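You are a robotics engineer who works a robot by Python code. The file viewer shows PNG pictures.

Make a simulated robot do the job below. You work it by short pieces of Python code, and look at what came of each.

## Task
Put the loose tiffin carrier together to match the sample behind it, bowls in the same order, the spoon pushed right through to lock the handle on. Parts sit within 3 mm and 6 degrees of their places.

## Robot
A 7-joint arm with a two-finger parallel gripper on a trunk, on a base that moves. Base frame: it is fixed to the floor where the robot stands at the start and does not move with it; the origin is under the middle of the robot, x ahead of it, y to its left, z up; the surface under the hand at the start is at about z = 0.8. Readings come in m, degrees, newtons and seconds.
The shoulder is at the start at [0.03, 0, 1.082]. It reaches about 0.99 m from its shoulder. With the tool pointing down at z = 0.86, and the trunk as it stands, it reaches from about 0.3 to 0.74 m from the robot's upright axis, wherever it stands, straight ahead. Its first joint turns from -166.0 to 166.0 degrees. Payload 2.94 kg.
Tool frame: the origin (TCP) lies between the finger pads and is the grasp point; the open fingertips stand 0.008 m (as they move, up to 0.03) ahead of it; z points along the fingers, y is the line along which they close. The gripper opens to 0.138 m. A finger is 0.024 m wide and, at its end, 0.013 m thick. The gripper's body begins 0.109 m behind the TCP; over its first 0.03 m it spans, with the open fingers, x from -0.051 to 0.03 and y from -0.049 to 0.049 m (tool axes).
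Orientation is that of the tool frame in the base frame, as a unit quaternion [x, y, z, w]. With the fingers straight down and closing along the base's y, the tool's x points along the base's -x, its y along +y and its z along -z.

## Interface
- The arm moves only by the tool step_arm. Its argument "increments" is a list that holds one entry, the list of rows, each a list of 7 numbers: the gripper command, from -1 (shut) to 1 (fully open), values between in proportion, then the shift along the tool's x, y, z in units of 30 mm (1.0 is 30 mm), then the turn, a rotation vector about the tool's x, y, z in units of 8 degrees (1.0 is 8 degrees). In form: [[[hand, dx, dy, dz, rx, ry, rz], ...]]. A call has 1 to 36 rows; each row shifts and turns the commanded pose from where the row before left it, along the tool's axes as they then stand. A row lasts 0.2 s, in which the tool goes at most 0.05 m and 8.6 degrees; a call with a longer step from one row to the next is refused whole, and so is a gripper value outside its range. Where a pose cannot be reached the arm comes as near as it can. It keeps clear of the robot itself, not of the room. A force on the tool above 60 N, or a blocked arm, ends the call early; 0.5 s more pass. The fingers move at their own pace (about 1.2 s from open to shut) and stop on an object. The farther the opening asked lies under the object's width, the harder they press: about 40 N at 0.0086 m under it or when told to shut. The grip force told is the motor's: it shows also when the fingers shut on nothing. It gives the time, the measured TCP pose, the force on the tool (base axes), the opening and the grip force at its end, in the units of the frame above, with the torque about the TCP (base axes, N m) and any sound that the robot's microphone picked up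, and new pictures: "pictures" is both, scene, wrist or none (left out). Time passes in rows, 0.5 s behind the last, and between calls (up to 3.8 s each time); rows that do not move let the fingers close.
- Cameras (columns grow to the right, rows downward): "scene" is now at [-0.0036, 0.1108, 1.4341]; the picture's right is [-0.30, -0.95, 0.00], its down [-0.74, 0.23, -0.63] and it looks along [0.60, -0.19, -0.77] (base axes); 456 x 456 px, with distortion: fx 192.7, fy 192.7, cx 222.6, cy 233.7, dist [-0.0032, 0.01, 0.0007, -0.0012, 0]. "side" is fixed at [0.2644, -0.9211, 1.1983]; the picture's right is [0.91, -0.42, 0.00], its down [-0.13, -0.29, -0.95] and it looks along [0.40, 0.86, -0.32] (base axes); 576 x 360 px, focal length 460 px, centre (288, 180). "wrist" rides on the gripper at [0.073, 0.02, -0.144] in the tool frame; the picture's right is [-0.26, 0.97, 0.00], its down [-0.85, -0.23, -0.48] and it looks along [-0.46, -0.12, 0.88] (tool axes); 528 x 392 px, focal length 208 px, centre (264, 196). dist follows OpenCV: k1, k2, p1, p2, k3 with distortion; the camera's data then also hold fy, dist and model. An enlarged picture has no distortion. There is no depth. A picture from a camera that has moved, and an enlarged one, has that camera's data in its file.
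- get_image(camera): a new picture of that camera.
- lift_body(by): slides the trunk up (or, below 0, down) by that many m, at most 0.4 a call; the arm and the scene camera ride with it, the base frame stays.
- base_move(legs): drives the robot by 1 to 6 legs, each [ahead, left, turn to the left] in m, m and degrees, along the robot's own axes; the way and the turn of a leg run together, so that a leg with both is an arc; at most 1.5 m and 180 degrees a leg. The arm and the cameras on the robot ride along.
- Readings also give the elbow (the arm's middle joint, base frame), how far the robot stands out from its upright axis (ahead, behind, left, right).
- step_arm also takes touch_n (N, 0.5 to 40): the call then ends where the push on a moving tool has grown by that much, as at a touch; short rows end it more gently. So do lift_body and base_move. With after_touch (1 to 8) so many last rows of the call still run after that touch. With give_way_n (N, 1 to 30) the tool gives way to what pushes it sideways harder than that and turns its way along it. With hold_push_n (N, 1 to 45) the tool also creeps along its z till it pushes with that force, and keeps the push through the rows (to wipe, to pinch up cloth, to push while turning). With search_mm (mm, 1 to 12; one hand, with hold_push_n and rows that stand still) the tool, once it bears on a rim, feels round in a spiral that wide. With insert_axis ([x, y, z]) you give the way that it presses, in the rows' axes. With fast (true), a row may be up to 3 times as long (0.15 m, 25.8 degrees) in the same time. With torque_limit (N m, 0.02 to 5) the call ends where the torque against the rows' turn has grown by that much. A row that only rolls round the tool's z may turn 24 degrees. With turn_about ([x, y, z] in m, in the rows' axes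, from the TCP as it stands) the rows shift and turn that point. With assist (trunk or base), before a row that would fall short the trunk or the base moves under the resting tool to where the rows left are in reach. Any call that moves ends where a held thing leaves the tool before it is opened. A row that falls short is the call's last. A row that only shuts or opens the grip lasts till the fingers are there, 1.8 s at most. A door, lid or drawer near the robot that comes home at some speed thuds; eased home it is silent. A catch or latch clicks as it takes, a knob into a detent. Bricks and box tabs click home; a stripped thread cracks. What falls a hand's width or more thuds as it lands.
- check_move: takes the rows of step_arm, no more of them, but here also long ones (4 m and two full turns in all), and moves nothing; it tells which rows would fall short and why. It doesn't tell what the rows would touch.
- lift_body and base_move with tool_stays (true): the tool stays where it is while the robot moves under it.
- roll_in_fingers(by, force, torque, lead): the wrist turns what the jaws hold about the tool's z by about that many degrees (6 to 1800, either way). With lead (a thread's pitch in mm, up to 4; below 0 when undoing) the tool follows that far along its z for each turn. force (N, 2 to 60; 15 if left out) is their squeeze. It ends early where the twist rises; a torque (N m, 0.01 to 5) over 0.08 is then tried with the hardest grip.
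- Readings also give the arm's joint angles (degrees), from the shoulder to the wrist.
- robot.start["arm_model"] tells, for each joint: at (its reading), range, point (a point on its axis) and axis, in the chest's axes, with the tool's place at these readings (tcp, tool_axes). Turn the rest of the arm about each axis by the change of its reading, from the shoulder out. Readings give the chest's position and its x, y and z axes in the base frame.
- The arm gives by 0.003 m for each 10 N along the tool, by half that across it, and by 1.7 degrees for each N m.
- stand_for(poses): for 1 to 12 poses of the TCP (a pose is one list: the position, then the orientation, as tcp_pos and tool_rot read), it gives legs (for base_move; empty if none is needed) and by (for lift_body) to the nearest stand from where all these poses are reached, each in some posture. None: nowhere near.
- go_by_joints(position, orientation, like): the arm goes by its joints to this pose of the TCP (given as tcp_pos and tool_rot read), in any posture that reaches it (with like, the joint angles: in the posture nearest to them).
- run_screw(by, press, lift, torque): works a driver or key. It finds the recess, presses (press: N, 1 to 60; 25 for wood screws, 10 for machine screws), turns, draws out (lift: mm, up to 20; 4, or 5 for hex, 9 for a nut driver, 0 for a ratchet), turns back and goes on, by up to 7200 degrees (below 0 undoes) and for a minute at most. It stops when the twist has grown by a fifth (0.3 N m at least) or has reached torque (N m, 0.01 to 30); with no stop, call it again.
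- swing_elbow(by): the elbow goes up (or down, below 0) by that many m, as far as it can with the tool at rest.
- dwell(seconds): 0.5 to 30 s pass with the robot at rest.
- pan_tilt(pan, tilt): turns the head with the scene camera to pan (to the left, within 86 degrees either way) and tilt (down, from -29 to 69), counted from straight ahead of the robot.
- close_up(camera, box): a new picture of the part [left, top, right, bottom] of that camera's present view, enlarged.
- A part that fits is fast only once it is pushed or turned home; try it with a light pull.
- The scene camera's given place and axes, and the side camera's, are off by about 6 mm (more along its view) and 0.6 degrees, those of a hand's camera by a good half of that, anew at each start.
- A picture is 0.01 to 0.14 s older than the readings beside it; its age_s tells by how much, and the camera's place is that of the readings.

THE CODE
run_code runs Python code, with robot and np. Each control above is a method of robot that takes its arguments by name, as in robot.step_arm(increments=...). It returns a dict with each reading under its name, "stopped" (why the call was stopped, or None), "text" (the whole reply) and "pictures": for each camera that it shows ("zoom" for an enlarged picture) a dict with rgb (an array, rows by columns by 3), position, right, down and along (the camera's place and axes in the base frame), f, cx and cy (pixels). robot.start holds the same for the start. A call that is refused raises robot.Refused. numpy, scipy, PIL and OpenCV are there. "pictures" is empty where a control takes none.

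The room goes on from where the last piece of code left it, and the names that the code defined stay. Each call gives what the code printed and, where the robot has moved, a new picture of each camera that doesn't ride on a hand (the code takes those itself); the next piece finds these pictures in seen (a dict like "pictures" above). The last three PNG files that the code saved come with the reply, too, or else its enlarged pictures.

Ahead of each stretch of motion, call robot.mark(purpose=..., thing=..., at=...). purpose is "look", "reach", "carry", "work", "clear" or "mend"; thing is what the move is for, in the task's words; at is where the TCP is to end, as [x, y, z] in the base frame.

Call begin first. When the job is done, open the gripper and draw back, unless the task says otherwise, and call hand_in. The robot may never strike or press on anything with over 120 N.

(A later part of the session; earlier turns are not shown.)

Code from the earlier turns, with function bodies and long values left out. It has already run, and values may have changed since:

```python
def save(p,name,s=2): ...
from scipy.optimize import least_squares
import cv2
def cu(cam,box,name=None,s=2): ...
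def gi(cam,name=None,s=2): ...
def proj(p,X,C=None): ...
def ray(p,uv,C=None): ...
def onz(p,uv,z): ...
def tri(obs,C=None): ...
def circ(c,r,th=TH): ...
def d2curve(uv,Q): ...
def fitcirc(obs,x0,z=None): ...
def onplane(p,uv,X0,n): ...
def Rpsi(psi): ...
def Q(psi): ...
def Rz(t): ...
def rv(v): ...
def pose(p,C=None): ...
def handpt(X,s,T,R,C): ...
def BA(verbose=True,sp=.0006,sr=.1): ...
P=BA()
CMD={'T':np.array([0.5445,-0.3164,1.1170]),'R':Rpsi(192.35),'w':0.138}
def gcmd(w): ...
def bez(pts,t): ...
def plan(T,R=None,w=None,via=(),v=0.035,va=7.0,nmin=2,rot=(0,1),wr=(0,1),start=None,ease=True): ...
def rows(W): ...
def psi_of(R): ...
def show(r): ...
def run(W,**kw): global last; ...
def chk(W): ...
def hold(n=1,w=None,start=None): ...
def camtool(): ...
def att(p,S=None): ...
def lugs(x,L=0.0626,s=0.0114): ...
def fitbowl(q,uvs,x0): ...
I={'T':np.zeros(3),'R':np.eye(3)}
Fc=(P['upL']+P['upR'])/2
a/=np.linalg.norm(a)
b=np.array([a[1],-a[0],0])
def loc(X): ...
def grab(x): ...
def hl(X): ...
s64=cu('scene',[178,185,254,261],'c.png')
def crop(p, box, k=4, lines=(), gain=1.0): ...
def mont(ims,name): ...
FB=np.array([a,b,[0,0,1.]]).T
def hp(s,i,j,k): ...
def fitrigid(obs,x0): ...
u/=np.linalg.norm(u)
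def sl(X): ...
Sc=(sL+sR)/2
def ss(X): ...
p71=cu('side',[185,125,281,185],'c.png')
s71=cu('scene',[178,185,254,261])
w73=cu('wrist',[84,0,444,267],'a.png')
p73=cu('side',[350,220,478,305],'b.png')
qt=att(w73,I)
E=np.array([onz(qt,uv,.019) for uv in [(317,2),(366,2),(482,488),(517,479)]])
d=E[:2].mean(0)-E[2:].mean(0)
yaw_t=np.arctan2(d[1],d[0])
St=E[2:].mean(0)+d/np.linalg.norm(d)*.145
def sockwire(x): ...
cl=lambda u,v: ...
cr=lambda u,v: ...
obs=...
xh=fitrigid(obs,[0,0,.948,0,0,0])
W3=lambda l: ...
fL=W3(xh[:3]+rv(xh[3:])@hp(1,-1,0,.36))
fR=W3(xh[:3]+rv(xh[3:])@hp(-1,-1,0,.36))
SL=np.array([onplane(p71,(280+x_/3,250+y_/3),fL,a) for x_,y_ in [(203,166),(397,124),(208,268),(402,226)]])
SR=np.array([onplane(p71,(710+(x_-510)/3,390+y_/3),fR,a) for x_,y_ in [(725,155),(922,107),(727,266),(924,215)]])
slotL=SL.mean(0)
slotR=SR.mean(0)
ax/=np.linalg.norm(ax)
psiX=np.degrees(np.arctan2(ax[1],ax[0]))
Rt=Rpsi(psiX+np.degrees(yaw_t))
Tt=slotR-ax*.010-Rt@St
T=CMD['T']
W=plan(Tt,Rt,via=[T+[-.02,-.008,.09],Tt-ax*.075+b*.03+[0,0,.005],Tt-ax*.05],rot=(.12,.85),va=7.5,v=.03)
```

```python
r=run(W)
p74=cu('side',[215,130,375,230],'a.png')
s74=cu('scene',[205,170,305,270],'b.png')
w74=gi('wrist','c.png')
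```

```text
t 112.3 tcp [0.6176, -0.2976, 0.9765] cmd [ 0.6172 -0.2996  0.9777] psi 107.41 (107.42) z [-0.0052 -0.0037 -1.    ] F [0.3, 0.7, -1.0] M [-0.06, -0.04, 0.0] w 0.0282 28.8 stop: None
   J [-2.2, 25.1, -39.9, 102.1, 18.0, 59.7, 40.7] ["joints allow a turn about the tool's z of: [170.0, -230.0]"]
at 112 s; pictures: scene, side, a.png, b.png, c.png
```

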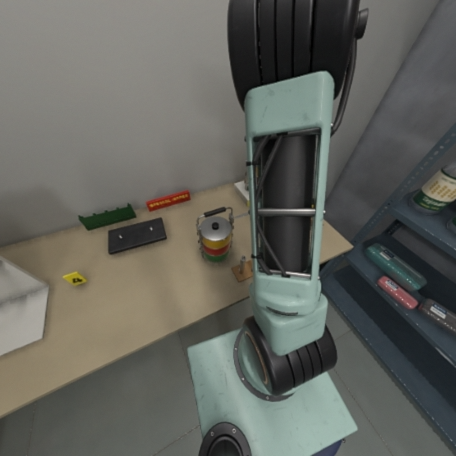

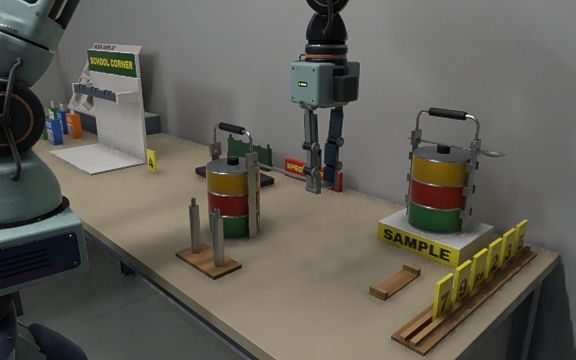

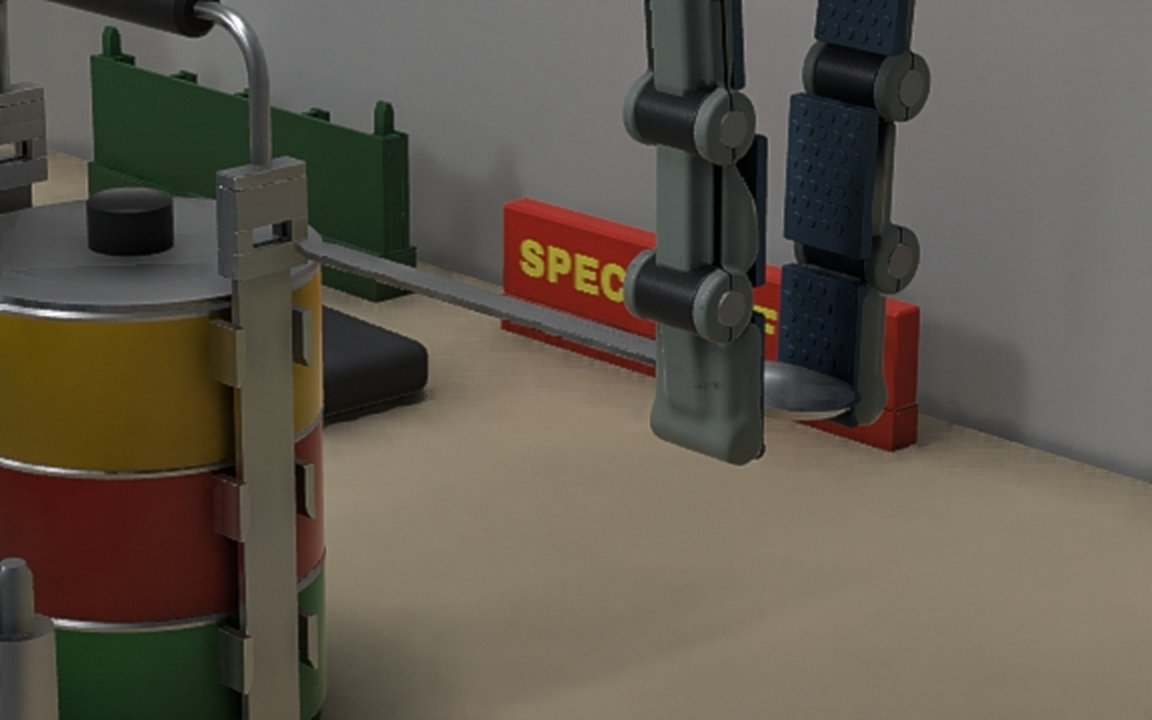

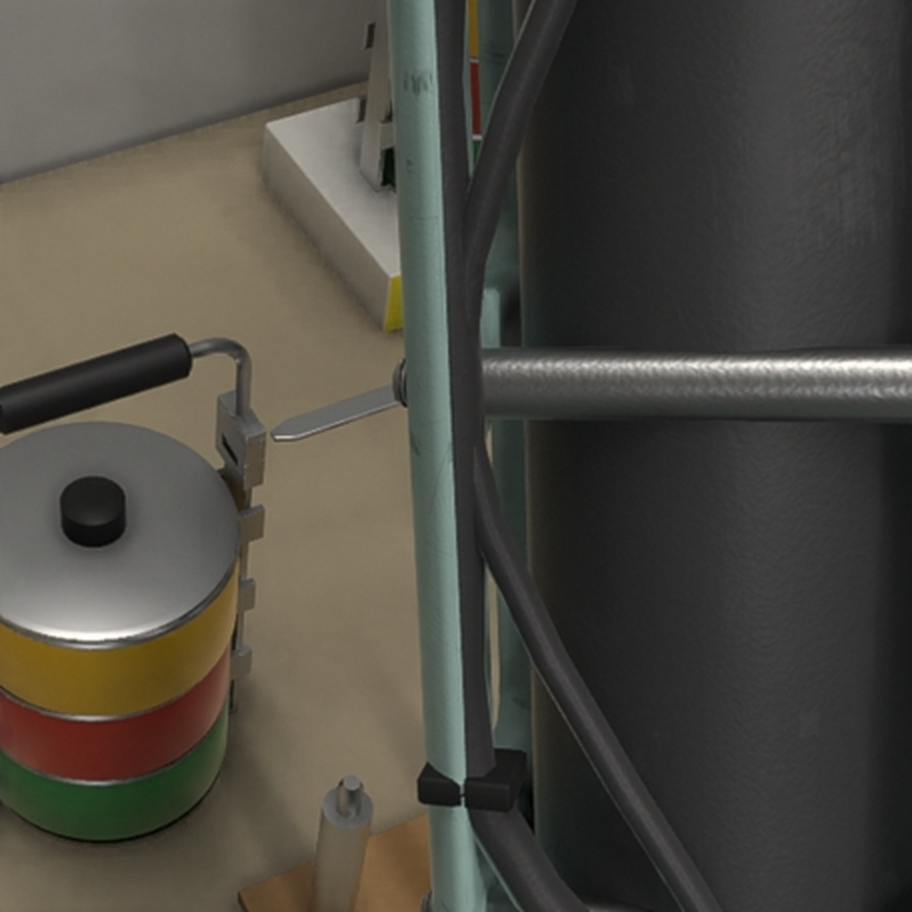

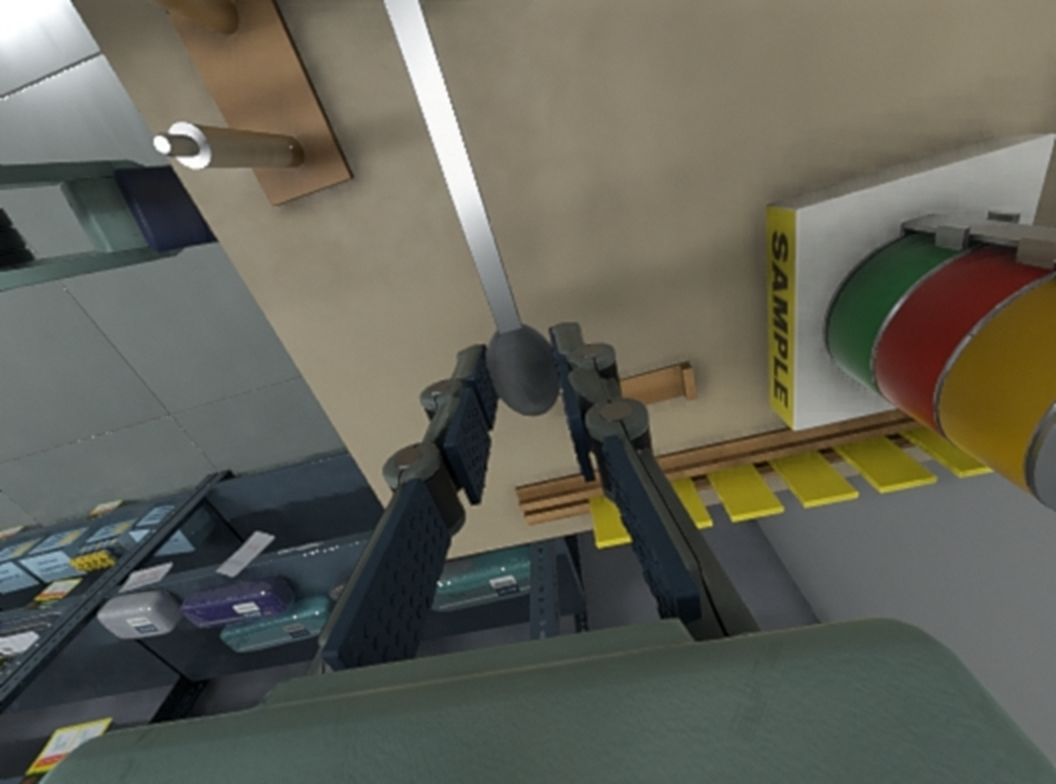

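```python
def spoonwire(x):
    X=lambda m: W3(x[:3]+rv(x[3:])@np.array(m))
    o=[(-.145,-.005),(-.008,-.005),(0,-.002),(0,.002),(-.008,.005),(-.145,.005)]
    return [([X((i,j,.00115)) for i,j in o],(255,0,0)),([X((i,j,-.00115)) for i,j in o[:3]],(0,255,0))]
def scn(box):
    s=cu('scene',box); s['position']=s64['position']; s['_R']=s64['_R']; return s
p75=cu('side',[225,140,321,200]); s75=scn([190,185,266,261])
xs=np.array([-.0733,.0005,.9575,0,0,0])
mont([crop(p75,(290,220,570,380),4,gain=1.6)],'a.png')
mont([crop(s75,(440,320,790,480),3,gain=1.4)],'b.png')
mont([crop(p75,(740,380,1020,540),4,gain=1.6)],'c.png')
print(proj(p75,W3(xs[:3])),proj(s75,W3(xs[:3])))
g1=cv2.cvtColor(s71['rgb'],cv2.COLOR_RGB2GRAY).astype(np.float32); g2=cv2.cvtColor(s75['rgb'],cv2.COLOR_RGB2GRAY).astype(np.float32)
print(cv2.phaseCorrelate(g1[120:440,102:362],g2[120:440,30:290]),s75['cx']-s71['cx'],s75['cy']-s71['cy'],s75['f'],s71['f'])
```

```text
[376.2582 284.813 ] [540.6519 393.6366]
((-0.029452344033472855, 0.0032104990612253914), 0.9095440070717423) -72.0 0.19999999999998863 1154.1 1155.4
at 112 s; pictures: a.png, b.png, c.png
```

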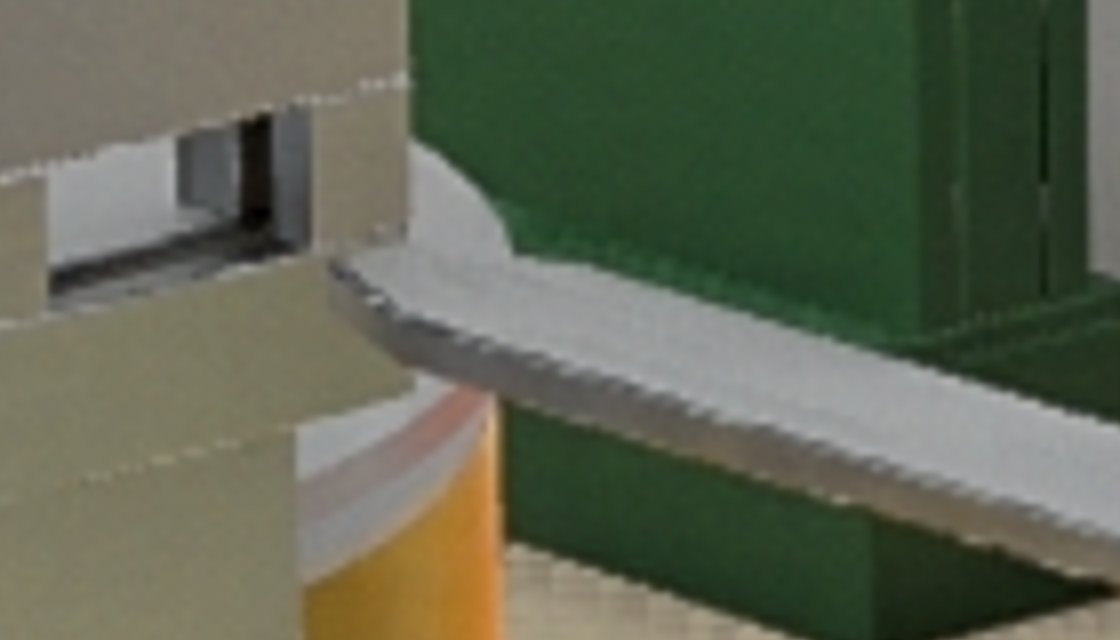

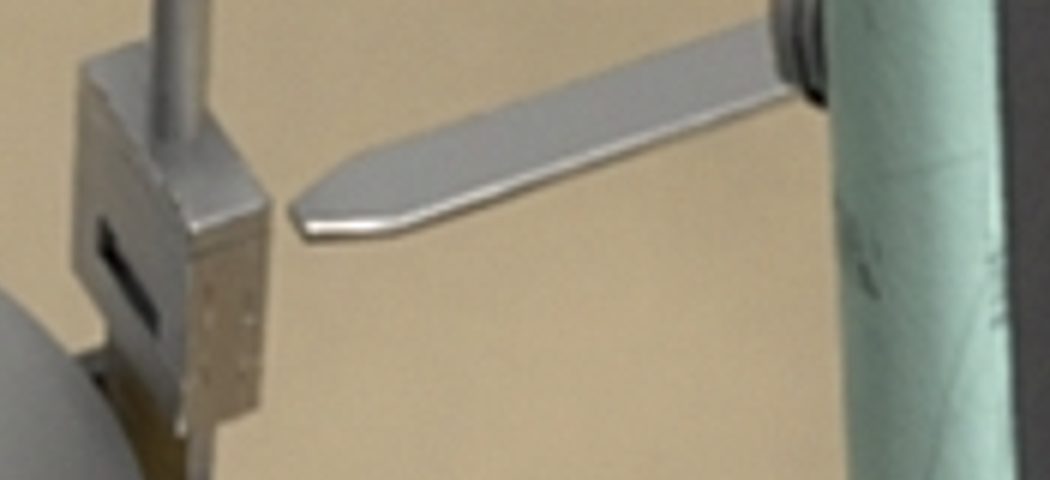

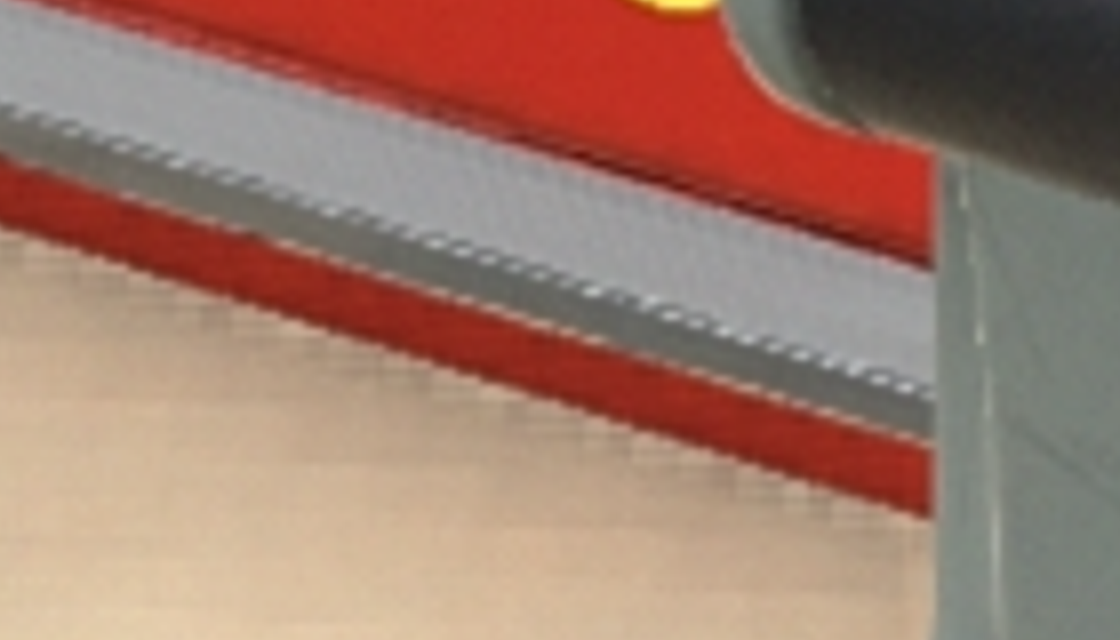

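```python
def fitspoon(pts,lines,x0,yaw=None):
    X=lambda x,m: W3(x[:3]+rv(x[3:])@np.array(m))
    def res(x):
        r=[]
        for p,m,uv in pts: r+=list(proj(p,X(x,m))-uv)
        for p,(j,k),uv in lines:
            A,B=proj(p,X(x,(0,j,k))),proj(p,X(x,(-.1,j,k))); t=(B-A)/np.linalg.norm(B-A); d=np.array(uv)-A; r.append(2*(d[0]*t[1]-d[1]*t[0]))
        r.append(np.degrees(x[3])/2)
        if yaw is not None: r.append((np.degrees(x[5])-yaw)/.25)
        return r
    s=least_squares(res,x0,x_scale=.001); x=s.x
    print('tip',np.round(x[:3]*1000,2),'rot',np.degrees(x[3:]),'neck',loc(X(x,(-.145,0,0))),np.round(s.fun,1)); return x
ca=lambda u,v:(290+u/4,220+v/4); cb=lambda u,v:(440+u/3,320+v/3); cc=lambda u,v:(740+u/4,380+v/4); h=.001
pts=[(p75,(0,-.002,h),ca(330,258)),(p75,(0,-.002,-h),ca(333,305)),(p75,(-.008,-.005,h),ca(402,315)),(p75,(-.008,-.005,-h),ca(404,364)),
(s75,(0,.002,h),cb(289,206)),(s75,(0,-.002,h),cb(306,229)),(s75,(-.008,.005,h),cb(358,154)),(s75,(-.008,-.005,h),cb(398,222))]
lines=[(p75,(-.005,h),ca(1120,542)),(p75,(-.005,-h),ca(1120,590)),(p75,(.005,h),ca(1120,420)),(p75,(.005,h),ca(580,264)),(p75,(-.005,h),cc(930,394)),(p75,(-.005,-h),cc(930,445)),(p75,(.005,h),cc(930,272)),(s75,(.005,h),cb(765,18)),(s75,(-.005,h),cb(790,86))]
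xs=fitspoon(pts,lines,xs); xs=fitspoon(pts,lines,xs,0)
print(loc(slotR),loc(slotL))
print('pins',[loc(onplane(p74,uv,W3([xs[0]-.1636-.0136,0,0]),a)) for uv in [(731,308),(901,260),(732,128),(911,88)]])
q=att(w74); print('post via wrist',loc(onz(q,(162,145),.913)),loc(P['postR']),loc(onz(q,(352,177),.806)),loc(P['bd4']))
print('post via wrist reading',loc(onz(w74,(162,145),.913)),loc(onz(w74,(352,177),.806)), loc(r['tcp_pos']),loc(CMD['T']))
```

```text
tip [-73.52   1.46 956.67] rot [0.232  0.3717 0.2764] neck [-218.5    0.8  957.6] [-0.5  0.9 -0.9  1.4 -0.1  0.5 -0.3  0.7  0.3 -2.6  1.  -0.9 -2.2 -0.6  0.5 -0.  -2.  -0.6  2.3 -1.1 -0.6  1.2 -0.4 -2.4  2.7  0.1]
tip [-73.53   1.42 956.69] rot [0.2429 0.3021 0.1175] neck [-218.5    1.1  957.4] [-0.6  0.8 -1.1  1.4 -0.1  0.6 -0.3  0.7  0.4 -2.5  1.1 -0.8 -2.1 -0.6  0.6 -0.  -1.9 -0.5  2.4 -1.  -0.6  1.2 -0.3 -2.7  2.4  0.1  0.5]
[-63.3   0.5 957.5] [ 53.2   0.8 957.6]
pins [array([-250.7,  -26.9,  985.6]), array([-250.7,   30.1,  984.9]), array([-250.7,  -28. , 1025.8]), array([-250.7,   31.2, 1024.8])]
post via wrist [-114.1 -122.5  913. ] [-114.1 -121.6  913. ] [-138.5  -90.2  806. ] [-138.1  -91.   805.8]
post via wrist reading [-112.8 -123.5  913. ] [-137.2  -92.2  806. ] [-235.2    2.   976.5] [-237.     1.   977.7]
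at 112 s; pictures: none, as the robot has not moved
```

```python
def spoonmove(da,db,dz,pitch=0,yaw=0,v=.004,first=False,**kw):
    cur=CMD['T']+CMD['R']@St
    R=Rz(np.radians(-yaw))@rv(b*np.radians(pitch))@CMD['R']   # pitch>0: tip up; yaw>0: tip toward +b
    T=cur+ax*da/1000+b*db/1000+[0,0,dz/1000]-R@St
    return run(plan(T,R,v=v,nmin=3),**kw)
print(rv(b*.01)@a)
r=spoonmove(8.5,-.7,.9,pitch=.2)
p76=cu('side',[225,140,321,200]); s76=scn([190,185,266,261])
xe=np.array([-.065,.0005,.9577,0,0,0])
mont([crop(p76,(290,220,570,380),4,gain=1.6)],'a.png')
mont([crop(s76,(440,320,790,480),3,gain=1.4)],'b.png')
mont([crop(p76,(740,380,1020,540),4,gain=1.6)],'c.png')
```

```text
[-0.3207  0.9471  0.01  ]
t 113.2 tcp [0.6141, -0.2913, 0.978] cmd [ 0.6138 -0.2918  0.978 ] psi 107.41 (107.42) z [-0.0041  0.008  -1.    ] F [0.7, -0.2, 0.6] M [-0.01, 0.0, -0.01] w 0.0282 28.9 stop: None
   J [-3.0, 24.0, -39.8, 103.2, 17.9, 59.5, 41.3] ["joints allow a turn about the tool's z of: [170.0, -230.0]"]
at 113 s; pictures: scene, side, a.png, b.png, c.png
```

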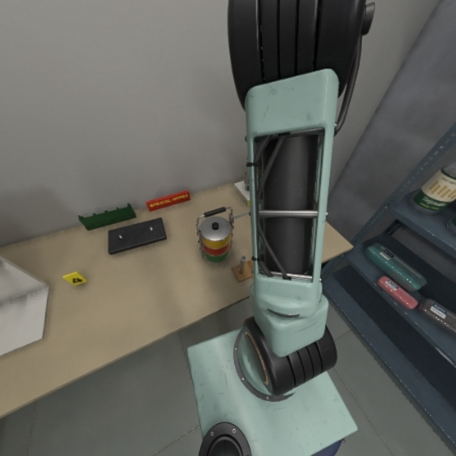

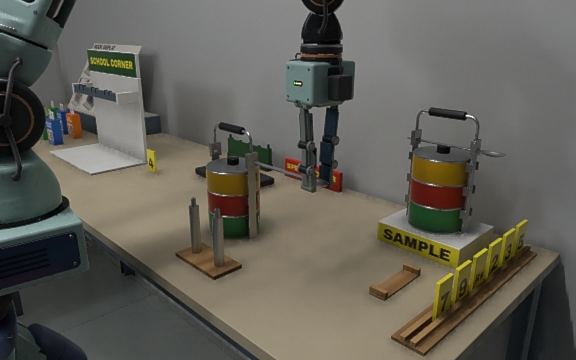

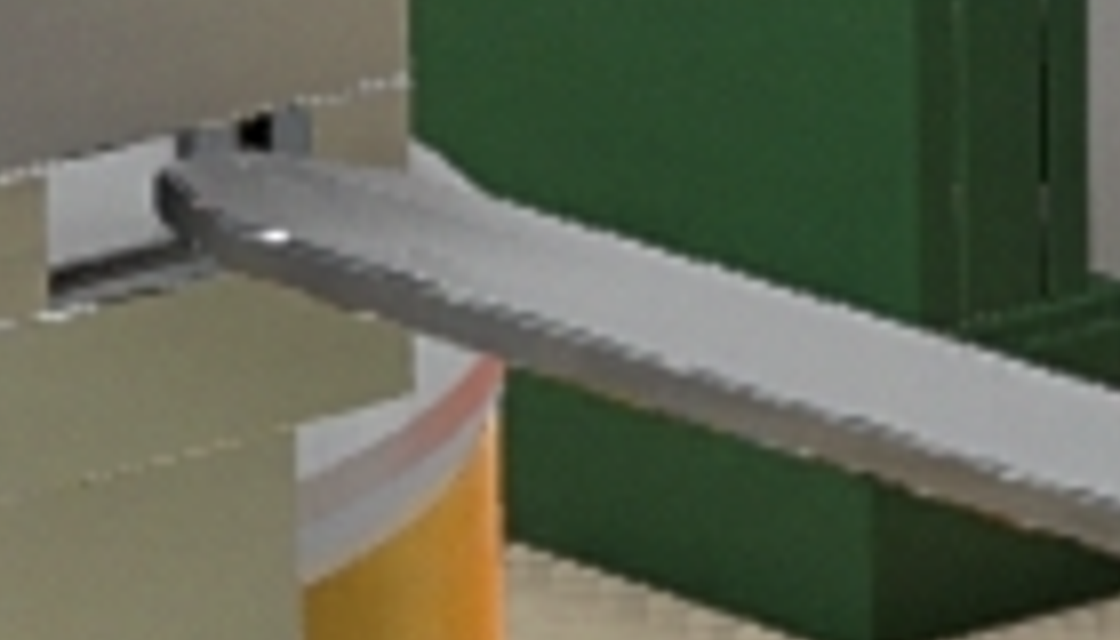

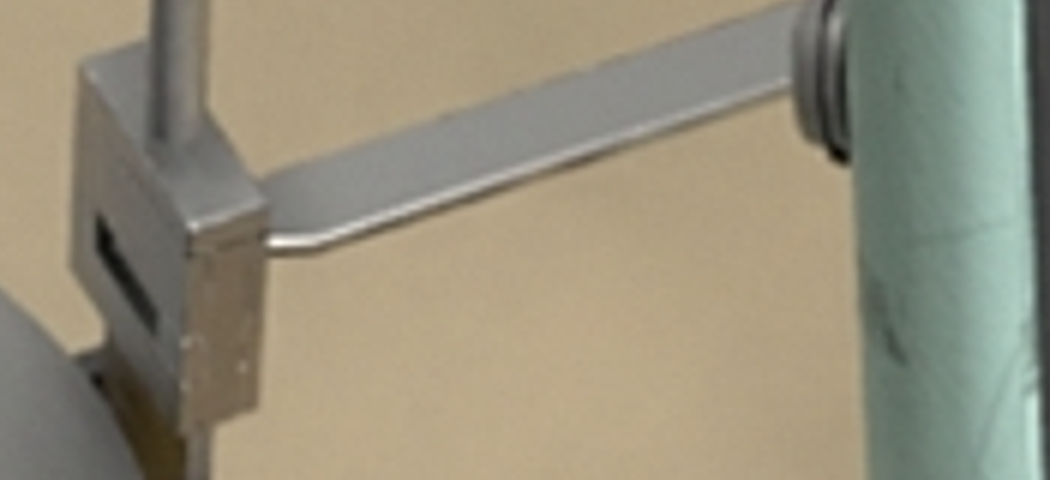

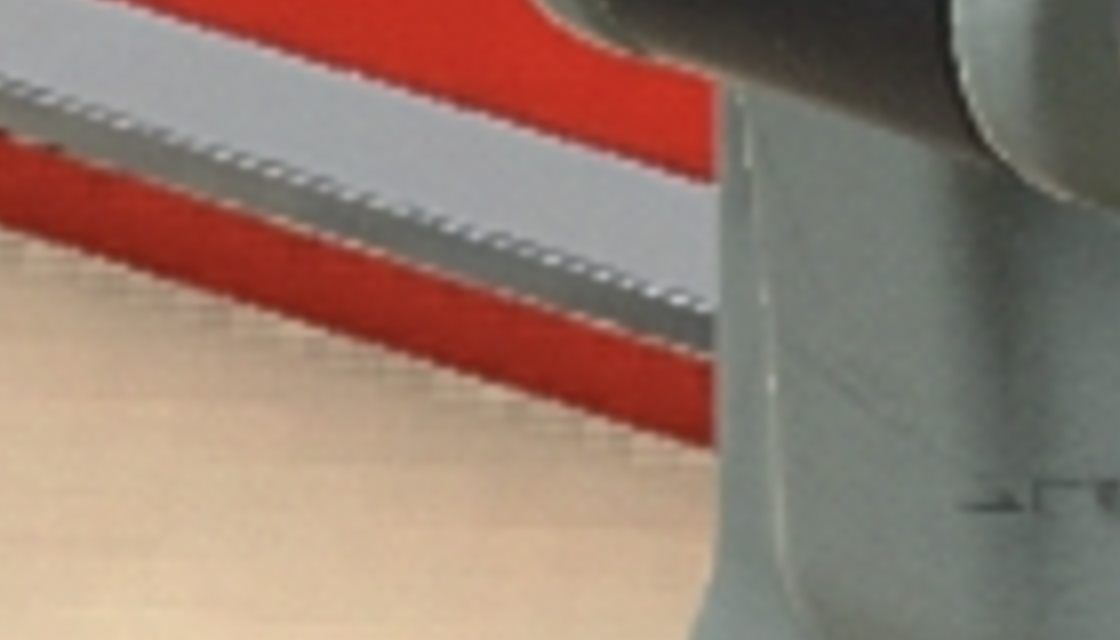

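```python
cb2=lambda u,v:(440+(u+2)/3,320+v/3)
pts=[(p76,(0,-.002,h),ca(156,170)),(p76,(0,-.002,-h),ca(159,217)),(p76,(-.008,-.005,h),ca(228,225)),(p76,(-.008,-.005,-h),ca(229,272)),
(s76,(-.008,.005,h),cb2(280,172)),(s76,(-.008,-.005,h),cb2(318,240))]
lines=[(p76,(-.005,h),ca(1120,508)),(p76,(-.005,-h),ca(1120,556)),(p76,(.005,h),ca(1120,389)),(p76,(.005,h),ca(500,200)),(p76,(-.005,h),cc(712,306)),(p76,(-.005,-h),cc(712,358)),(p76,(.005,h),cc(712,185)),(s76,(.005,h),cb2(780,4)),(s76,(-.005,h),cb2(790,79))]
xs=fitspoon(pts,lines,xs,0)
```

```text
tip [-64.68   0.2  958.88] rot [-0.0134 -0.3284 -0.3673] neck [-209.7    1.1  958. ] [ 0.3 -0.5 -0.3 -0.1  0.8 -0.2  0.7  0.4 -2.6  0.2  1.   0.8 -1.4  0.1  1.2 -0.6 -0.5  0.6 -0.4 -0.6  3.1 -0.  -1.5]
at 113 s; pictures: none, as the robot has not moved
```

```python
Tfin=CMD['T']+ax*.140
robot.mark(purpose='work',thing='spoon',at=[float(x) for x in Tfin])
W=plan(CMD['T']+ax*.003+[0,0,-.0009],v=.002,ease=False)
W+=plan(W[-1]['T']+ax*.014,v=.003,start=W[-1],ease=False)
r=run(W,touch_n=2.5)
p77=cu('side',[205,135,301,195],'c.png'); s77=scn([190,185,266,261])
mont([crop(p77,(410,240,690,400),4,gain=1.6)],'a.png')
mont([crop(s77,(400,320,750,480),3,gain=1.4)],'b.png')
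```

```text
t 114.9 tcp [0.6073, -0.2764, 0.9769] cmd [ 0.6084 -0.2757  0.9771] psi 107.41 (107.42) z [-0.0041  0.008  -1.    ] F [0.5, -0.9, -0.6] M [0.02, -0.01, 0.02] w 0.0282 28.5 stop: None
   J [-5.1, 22.7, -39.9, 105.1, 17.1, 58.6, 43.4] ["joints allow a turn about the tool's z of: [160.0, -230.0]"]
at 115 s; pictures: scene, side, c.png, a.png, b.png
```

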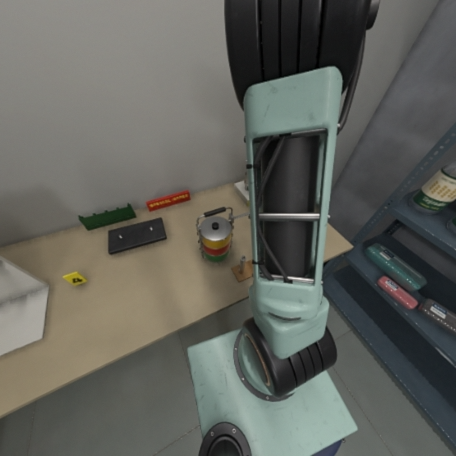

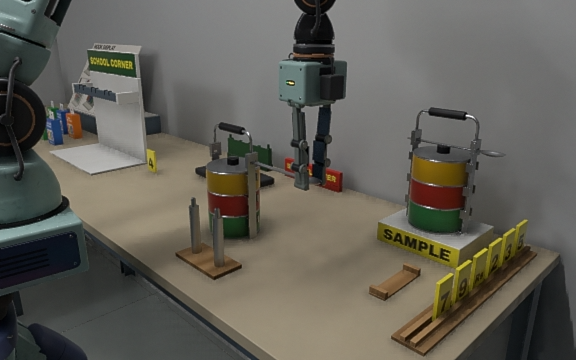

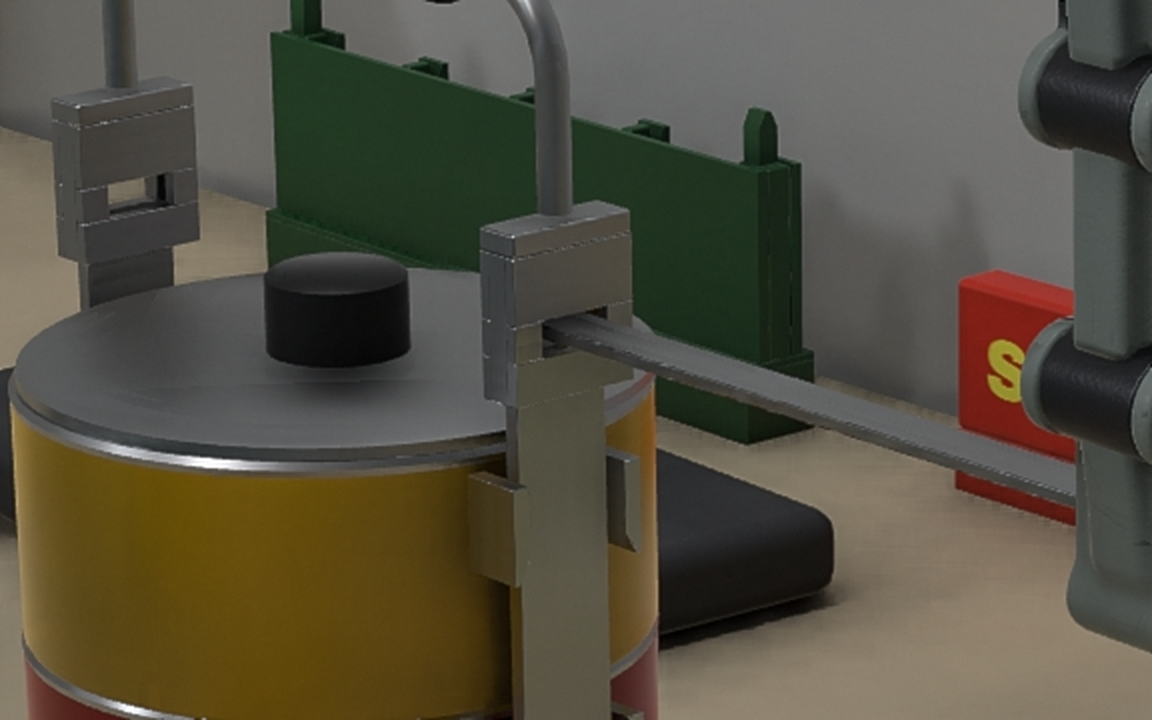

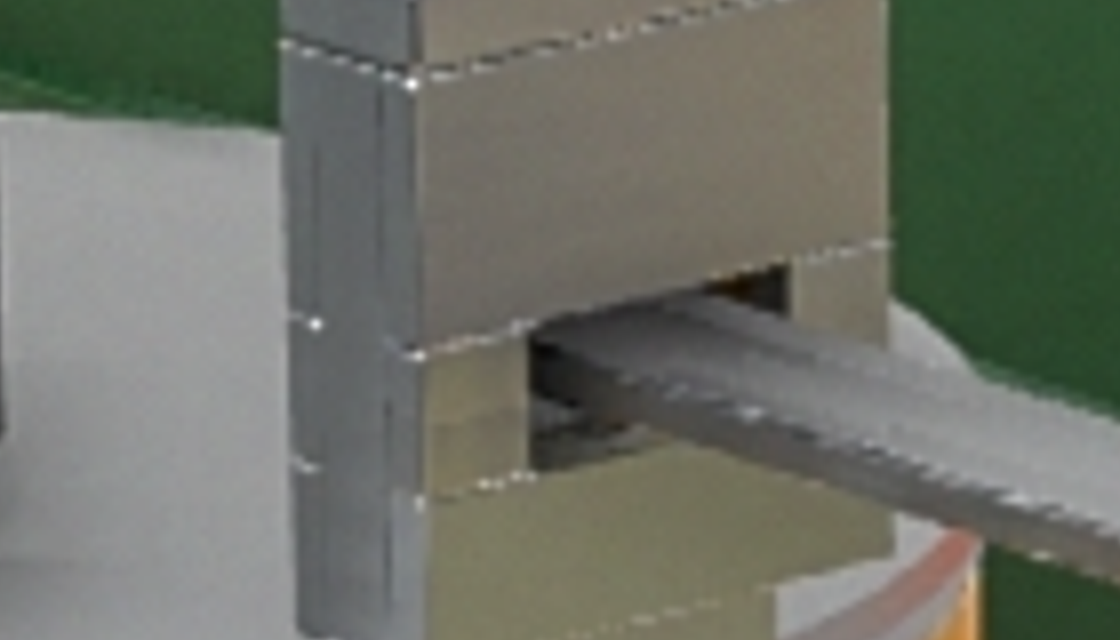

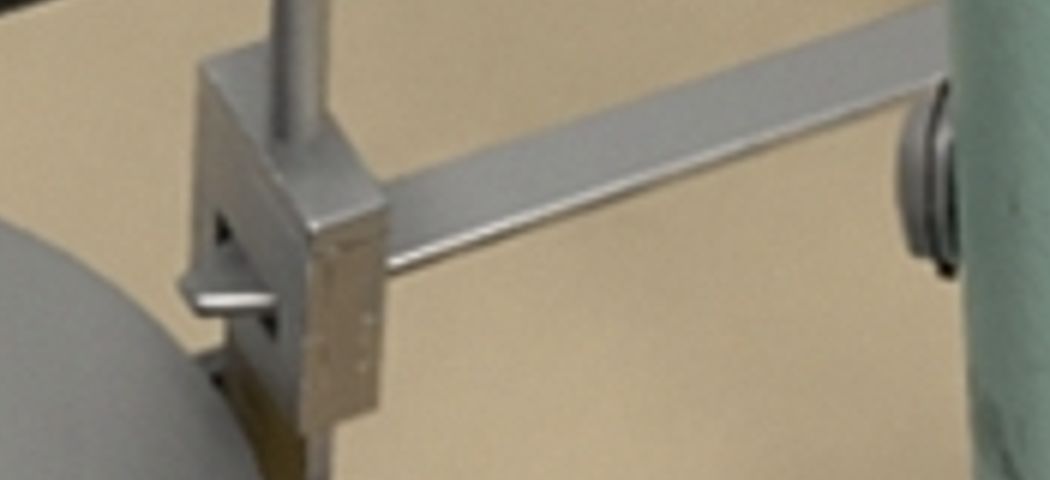

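```python
W=plan(CMD['T']+ax*.097,v=.005)
r=run(W,touch_n=2.5)
p78=cu('side',[195,130,291,190],'c.png'); s78=scn([185,185,261,261]); save(s78,'b.png')
w78=cu('wrist',[174,80,354,214],'a.png')
```

```text
t 119.8 tcp [0.5784, -0.1829, 0.9784] cmd [ 0.5776 -0.1837  0.9771] psi 107.41 (107.42) z [-0.0037  0.0052 -1.    ] F [-0.3, 0.3, -1.2] M [-0.07, -0.01, 0.03] w 0.0282 28.6 stop: None
   J [-18.2, 15.1, -38.7, 113.8, 11.8, 55.1, 58.7] ["joints allow a turn about the tool's z of: [160.0, -240.0]"]
at 120 s; pictures: scene, side, c.png, b.png, a.png
```

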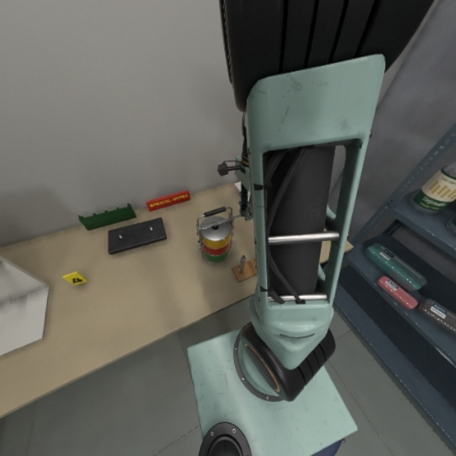

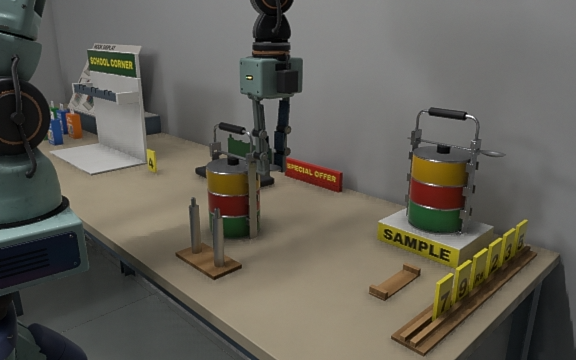

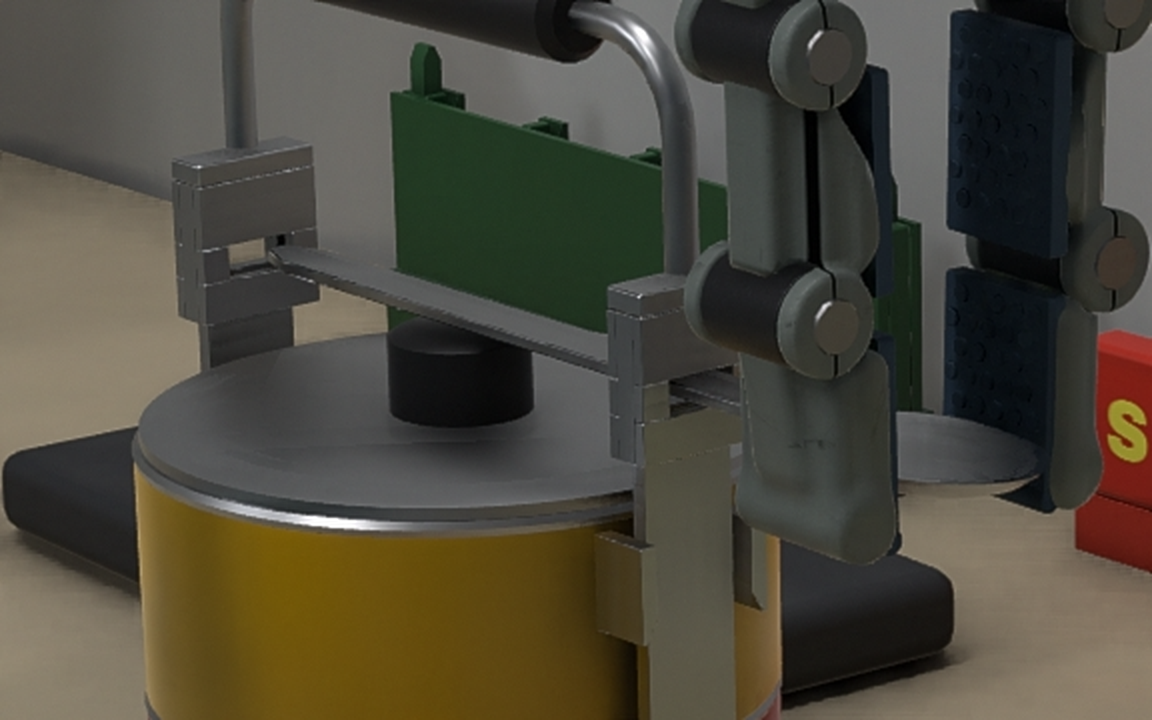

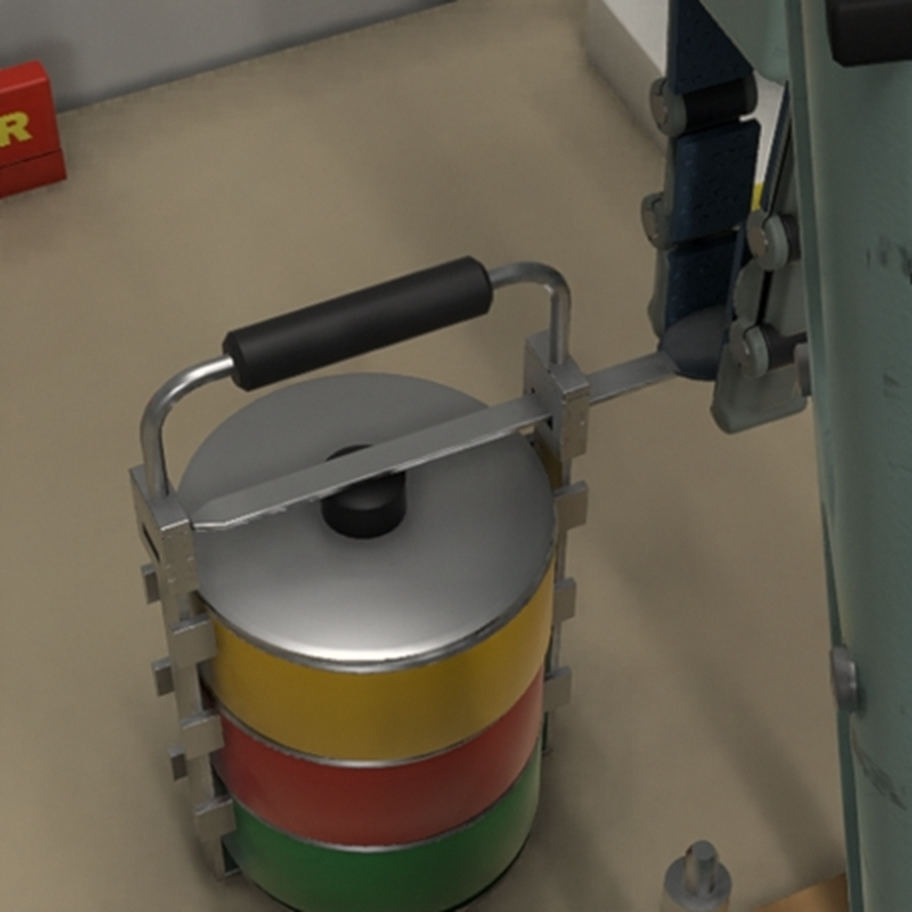

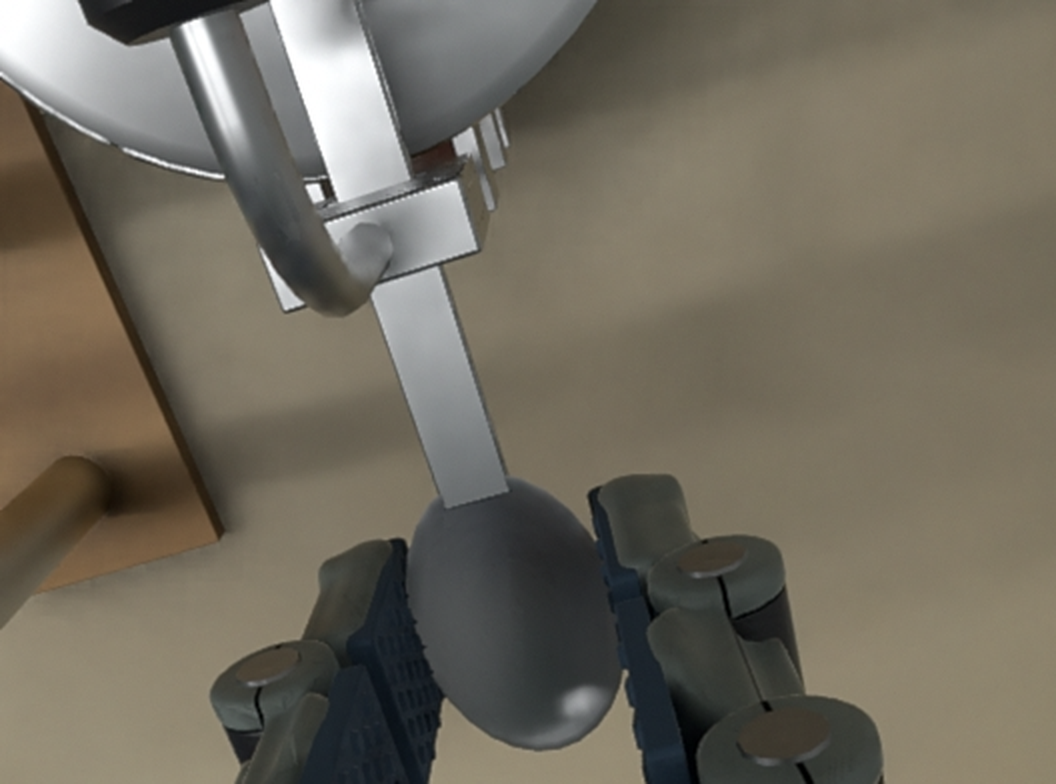

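```python
mont([crop(p78,(210,200,430,340),5,gain=1.9)],'a.png')
mont([crop(s78,(150,370,570,560),3,gain=1.3)],'b.png')
mont([crop(p78,(540,300,760,440),5,gain=1.9)],'c.png')
g2=cv2.cvtColor(s78['rgb'],cv2.COLOR_RGB2GRAY).astype(np.float32)
print(cv2.phaseCorrelate(g1[290:450,102:422],g2[290:450,60:380]),s78['cx']-s71['cx'],s78['cy']-s71['cy'],s78['f'],s71['f'])
```

```text
((0.1584175931461118, -0.956562128849967), 0.8044488561153412) -42.0 0.0 1155.4 1155.4
at 120 s; pictures: a.png, b.png, c.png
```

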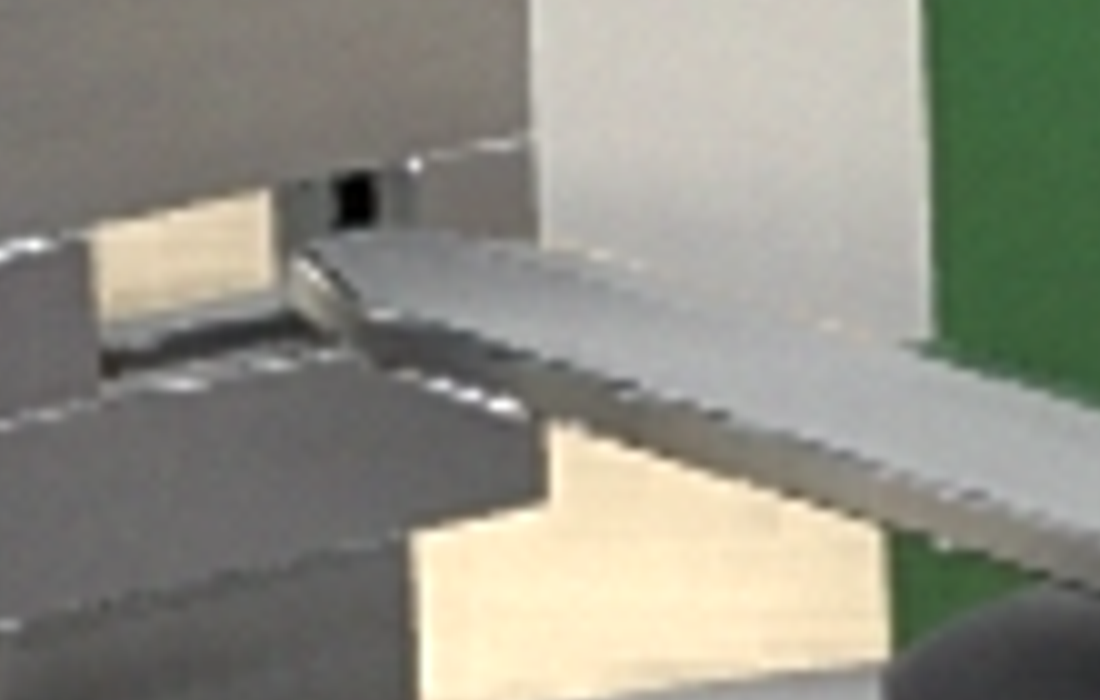

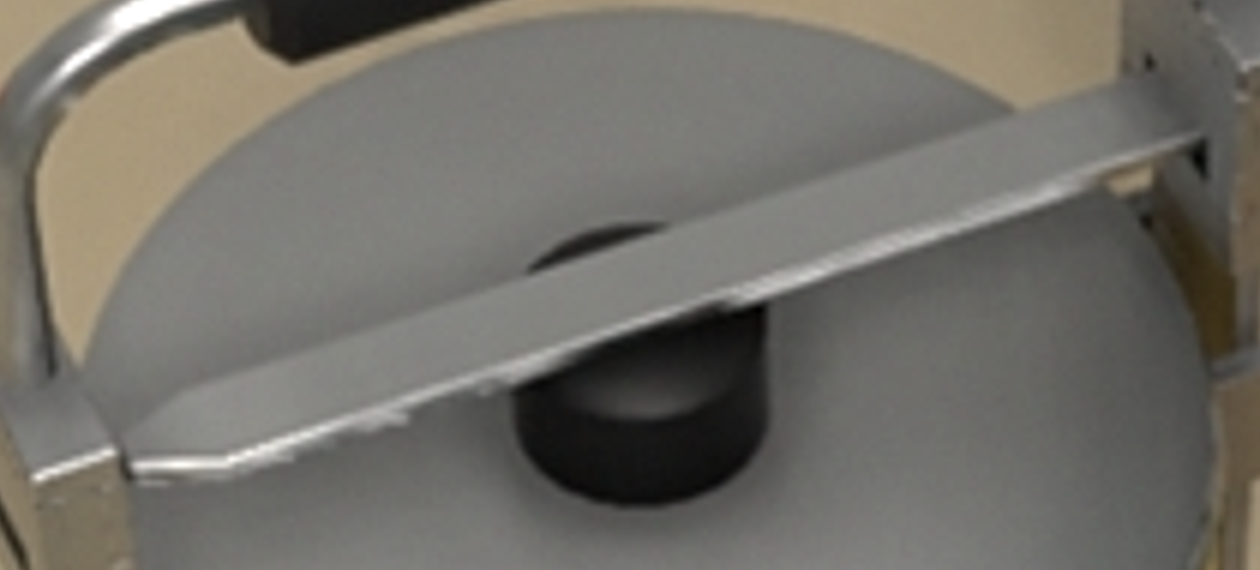

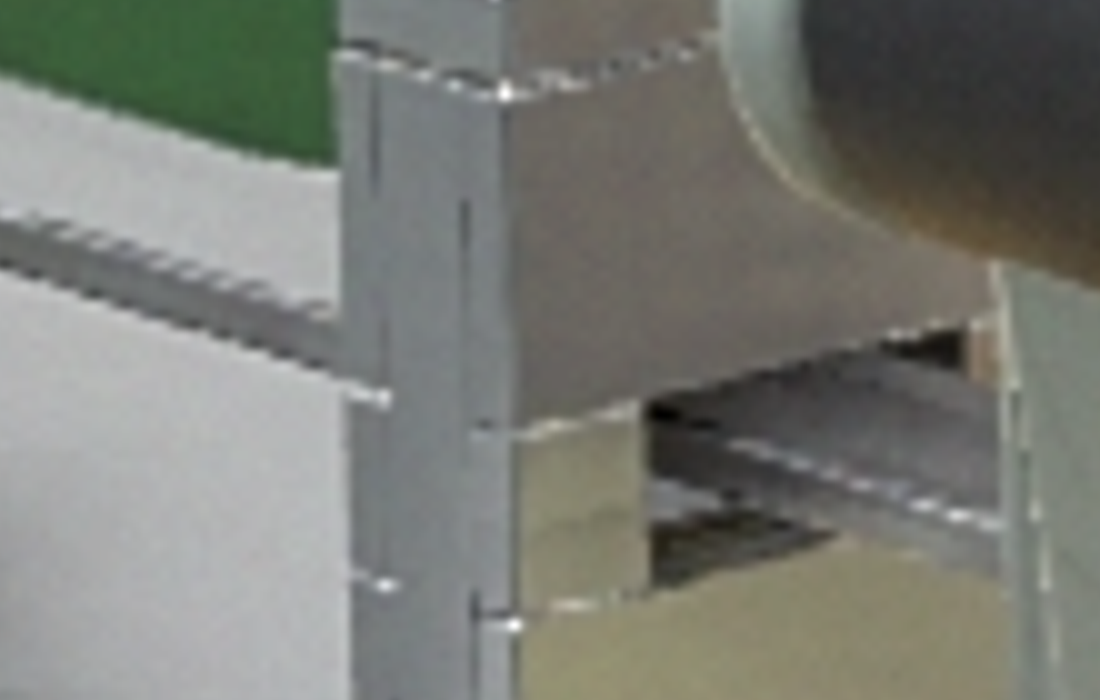

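```python
ca=lambda u,v:(210+u/5,200+v/5); cb=lambda u,v:(150+u/3-.3,370+v/3+1.9); cc=lambda u,v:(540+u/5,300+v/5)
pts=[(p78,(0,-.002,h),ca(290,246)),(p78,(0,-.002,-h),ca(293,303)),(p78,(-.008,-.005,h),ca(360,306)),(p78,(-.008,-.005,-h),ca(366,362)),
(s78,(-.008,.005,h),cb(196,389)),(s78,(-.008,-.005,h),cb(228,461))]
lines=[(p78,(-.005,h),ca(1100,541)),(p78,(-.005,-h),ca(1040,581)),(p78,(.005,h),ca(1100,412)),(p78,(-.005,-h),ca(700,470)),(p78,(-.005,h),cc(340,322)),(p78,(-.005,-h),cc(340,382)),(p78,(-.005,h),cc(1000,527)),(p78,(.005,h),cc(0,76)),(s78,(.005,h),cb(600,250)),(s78,(.005,h),cb(1100,81)),(s78,(-.005,h),cb(1150,148)),(s78,(-.005,h),cb(650,317))]
xs=fitspoon(pts,lines,[.049,0,.958,0,0,0],0)
qt=att(w78,I)
print('socket top in tool',[onz(qt,uv,.0202-.0172)*1000 for uv in [(460,177),(480,251),(285,313)]],'spoon',[onz(qt,uv,.0192)*1000 for uv in [(371,298),(440,266)]])
```

```text
tip [ 48.85   1.3  958.72] rot [ 0.2034 -0.2541 -0.3137] neck [-96.2   2.1 958.1] [ 0.2  0.3  0.2  0.2 -0.2  0.2 -0.8  0.4 -1.6 -1.8  1.2 -0.2 -0.3 -0.8 -0.5  0.5 -0.7 -0.7  0.3  1.9 -1.9 -0.5  1.6  1.4  0.1 -1.3]
socket top in tool [array([59.6535,  9.9921,  3.    ]), array([51.6654,  9.9629,  3.    ]), array([ 50.9264, -13.5628,   3.    ])] spoon [array([47.3808, -6.2481, 19.2   ]), array([48.8511,  3.3731, 19.2   ])]
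at 120 s; pictures: none, as the robot has not moved
```

```python
W=plan(CMD['T']+ax*.005-b*.0004+[0,0,-.0006],v=.0026,ease=False)
W+=plan(W[-1]['T']+ax*.0215,v=.0032,start=W[-1],ease=False)
r=run(W,touch_n=2.5)
p79=cu('side',[195,130,291,190],'c.png'); s79=scn([180,185,256,261]); save(s79,'b.png')
w79=cu('wrist',[174,80,354,214],'a.png')
```

```text
t 121.9 tcp [0.5678, -0.1569, 0.9785] cmd [ 0.5688 -0.1587  0.9765] psi 107.31 (107.42) z [-0.0036  0.0052 -1.    ] F [-0.9, 0.2, -0.3] M [-0.03, 0.01, 0.0] w 0.0282 28.4 stop: None
   J [-21.7, 13.1, -37.9, 115.8, 10.2, 54.4, 63.5] ["joints allow a turn about the tool's z of: [160.0, -240.0]"]
at 122 s; pictures: scene, side, c.png, b.png, a.png
```

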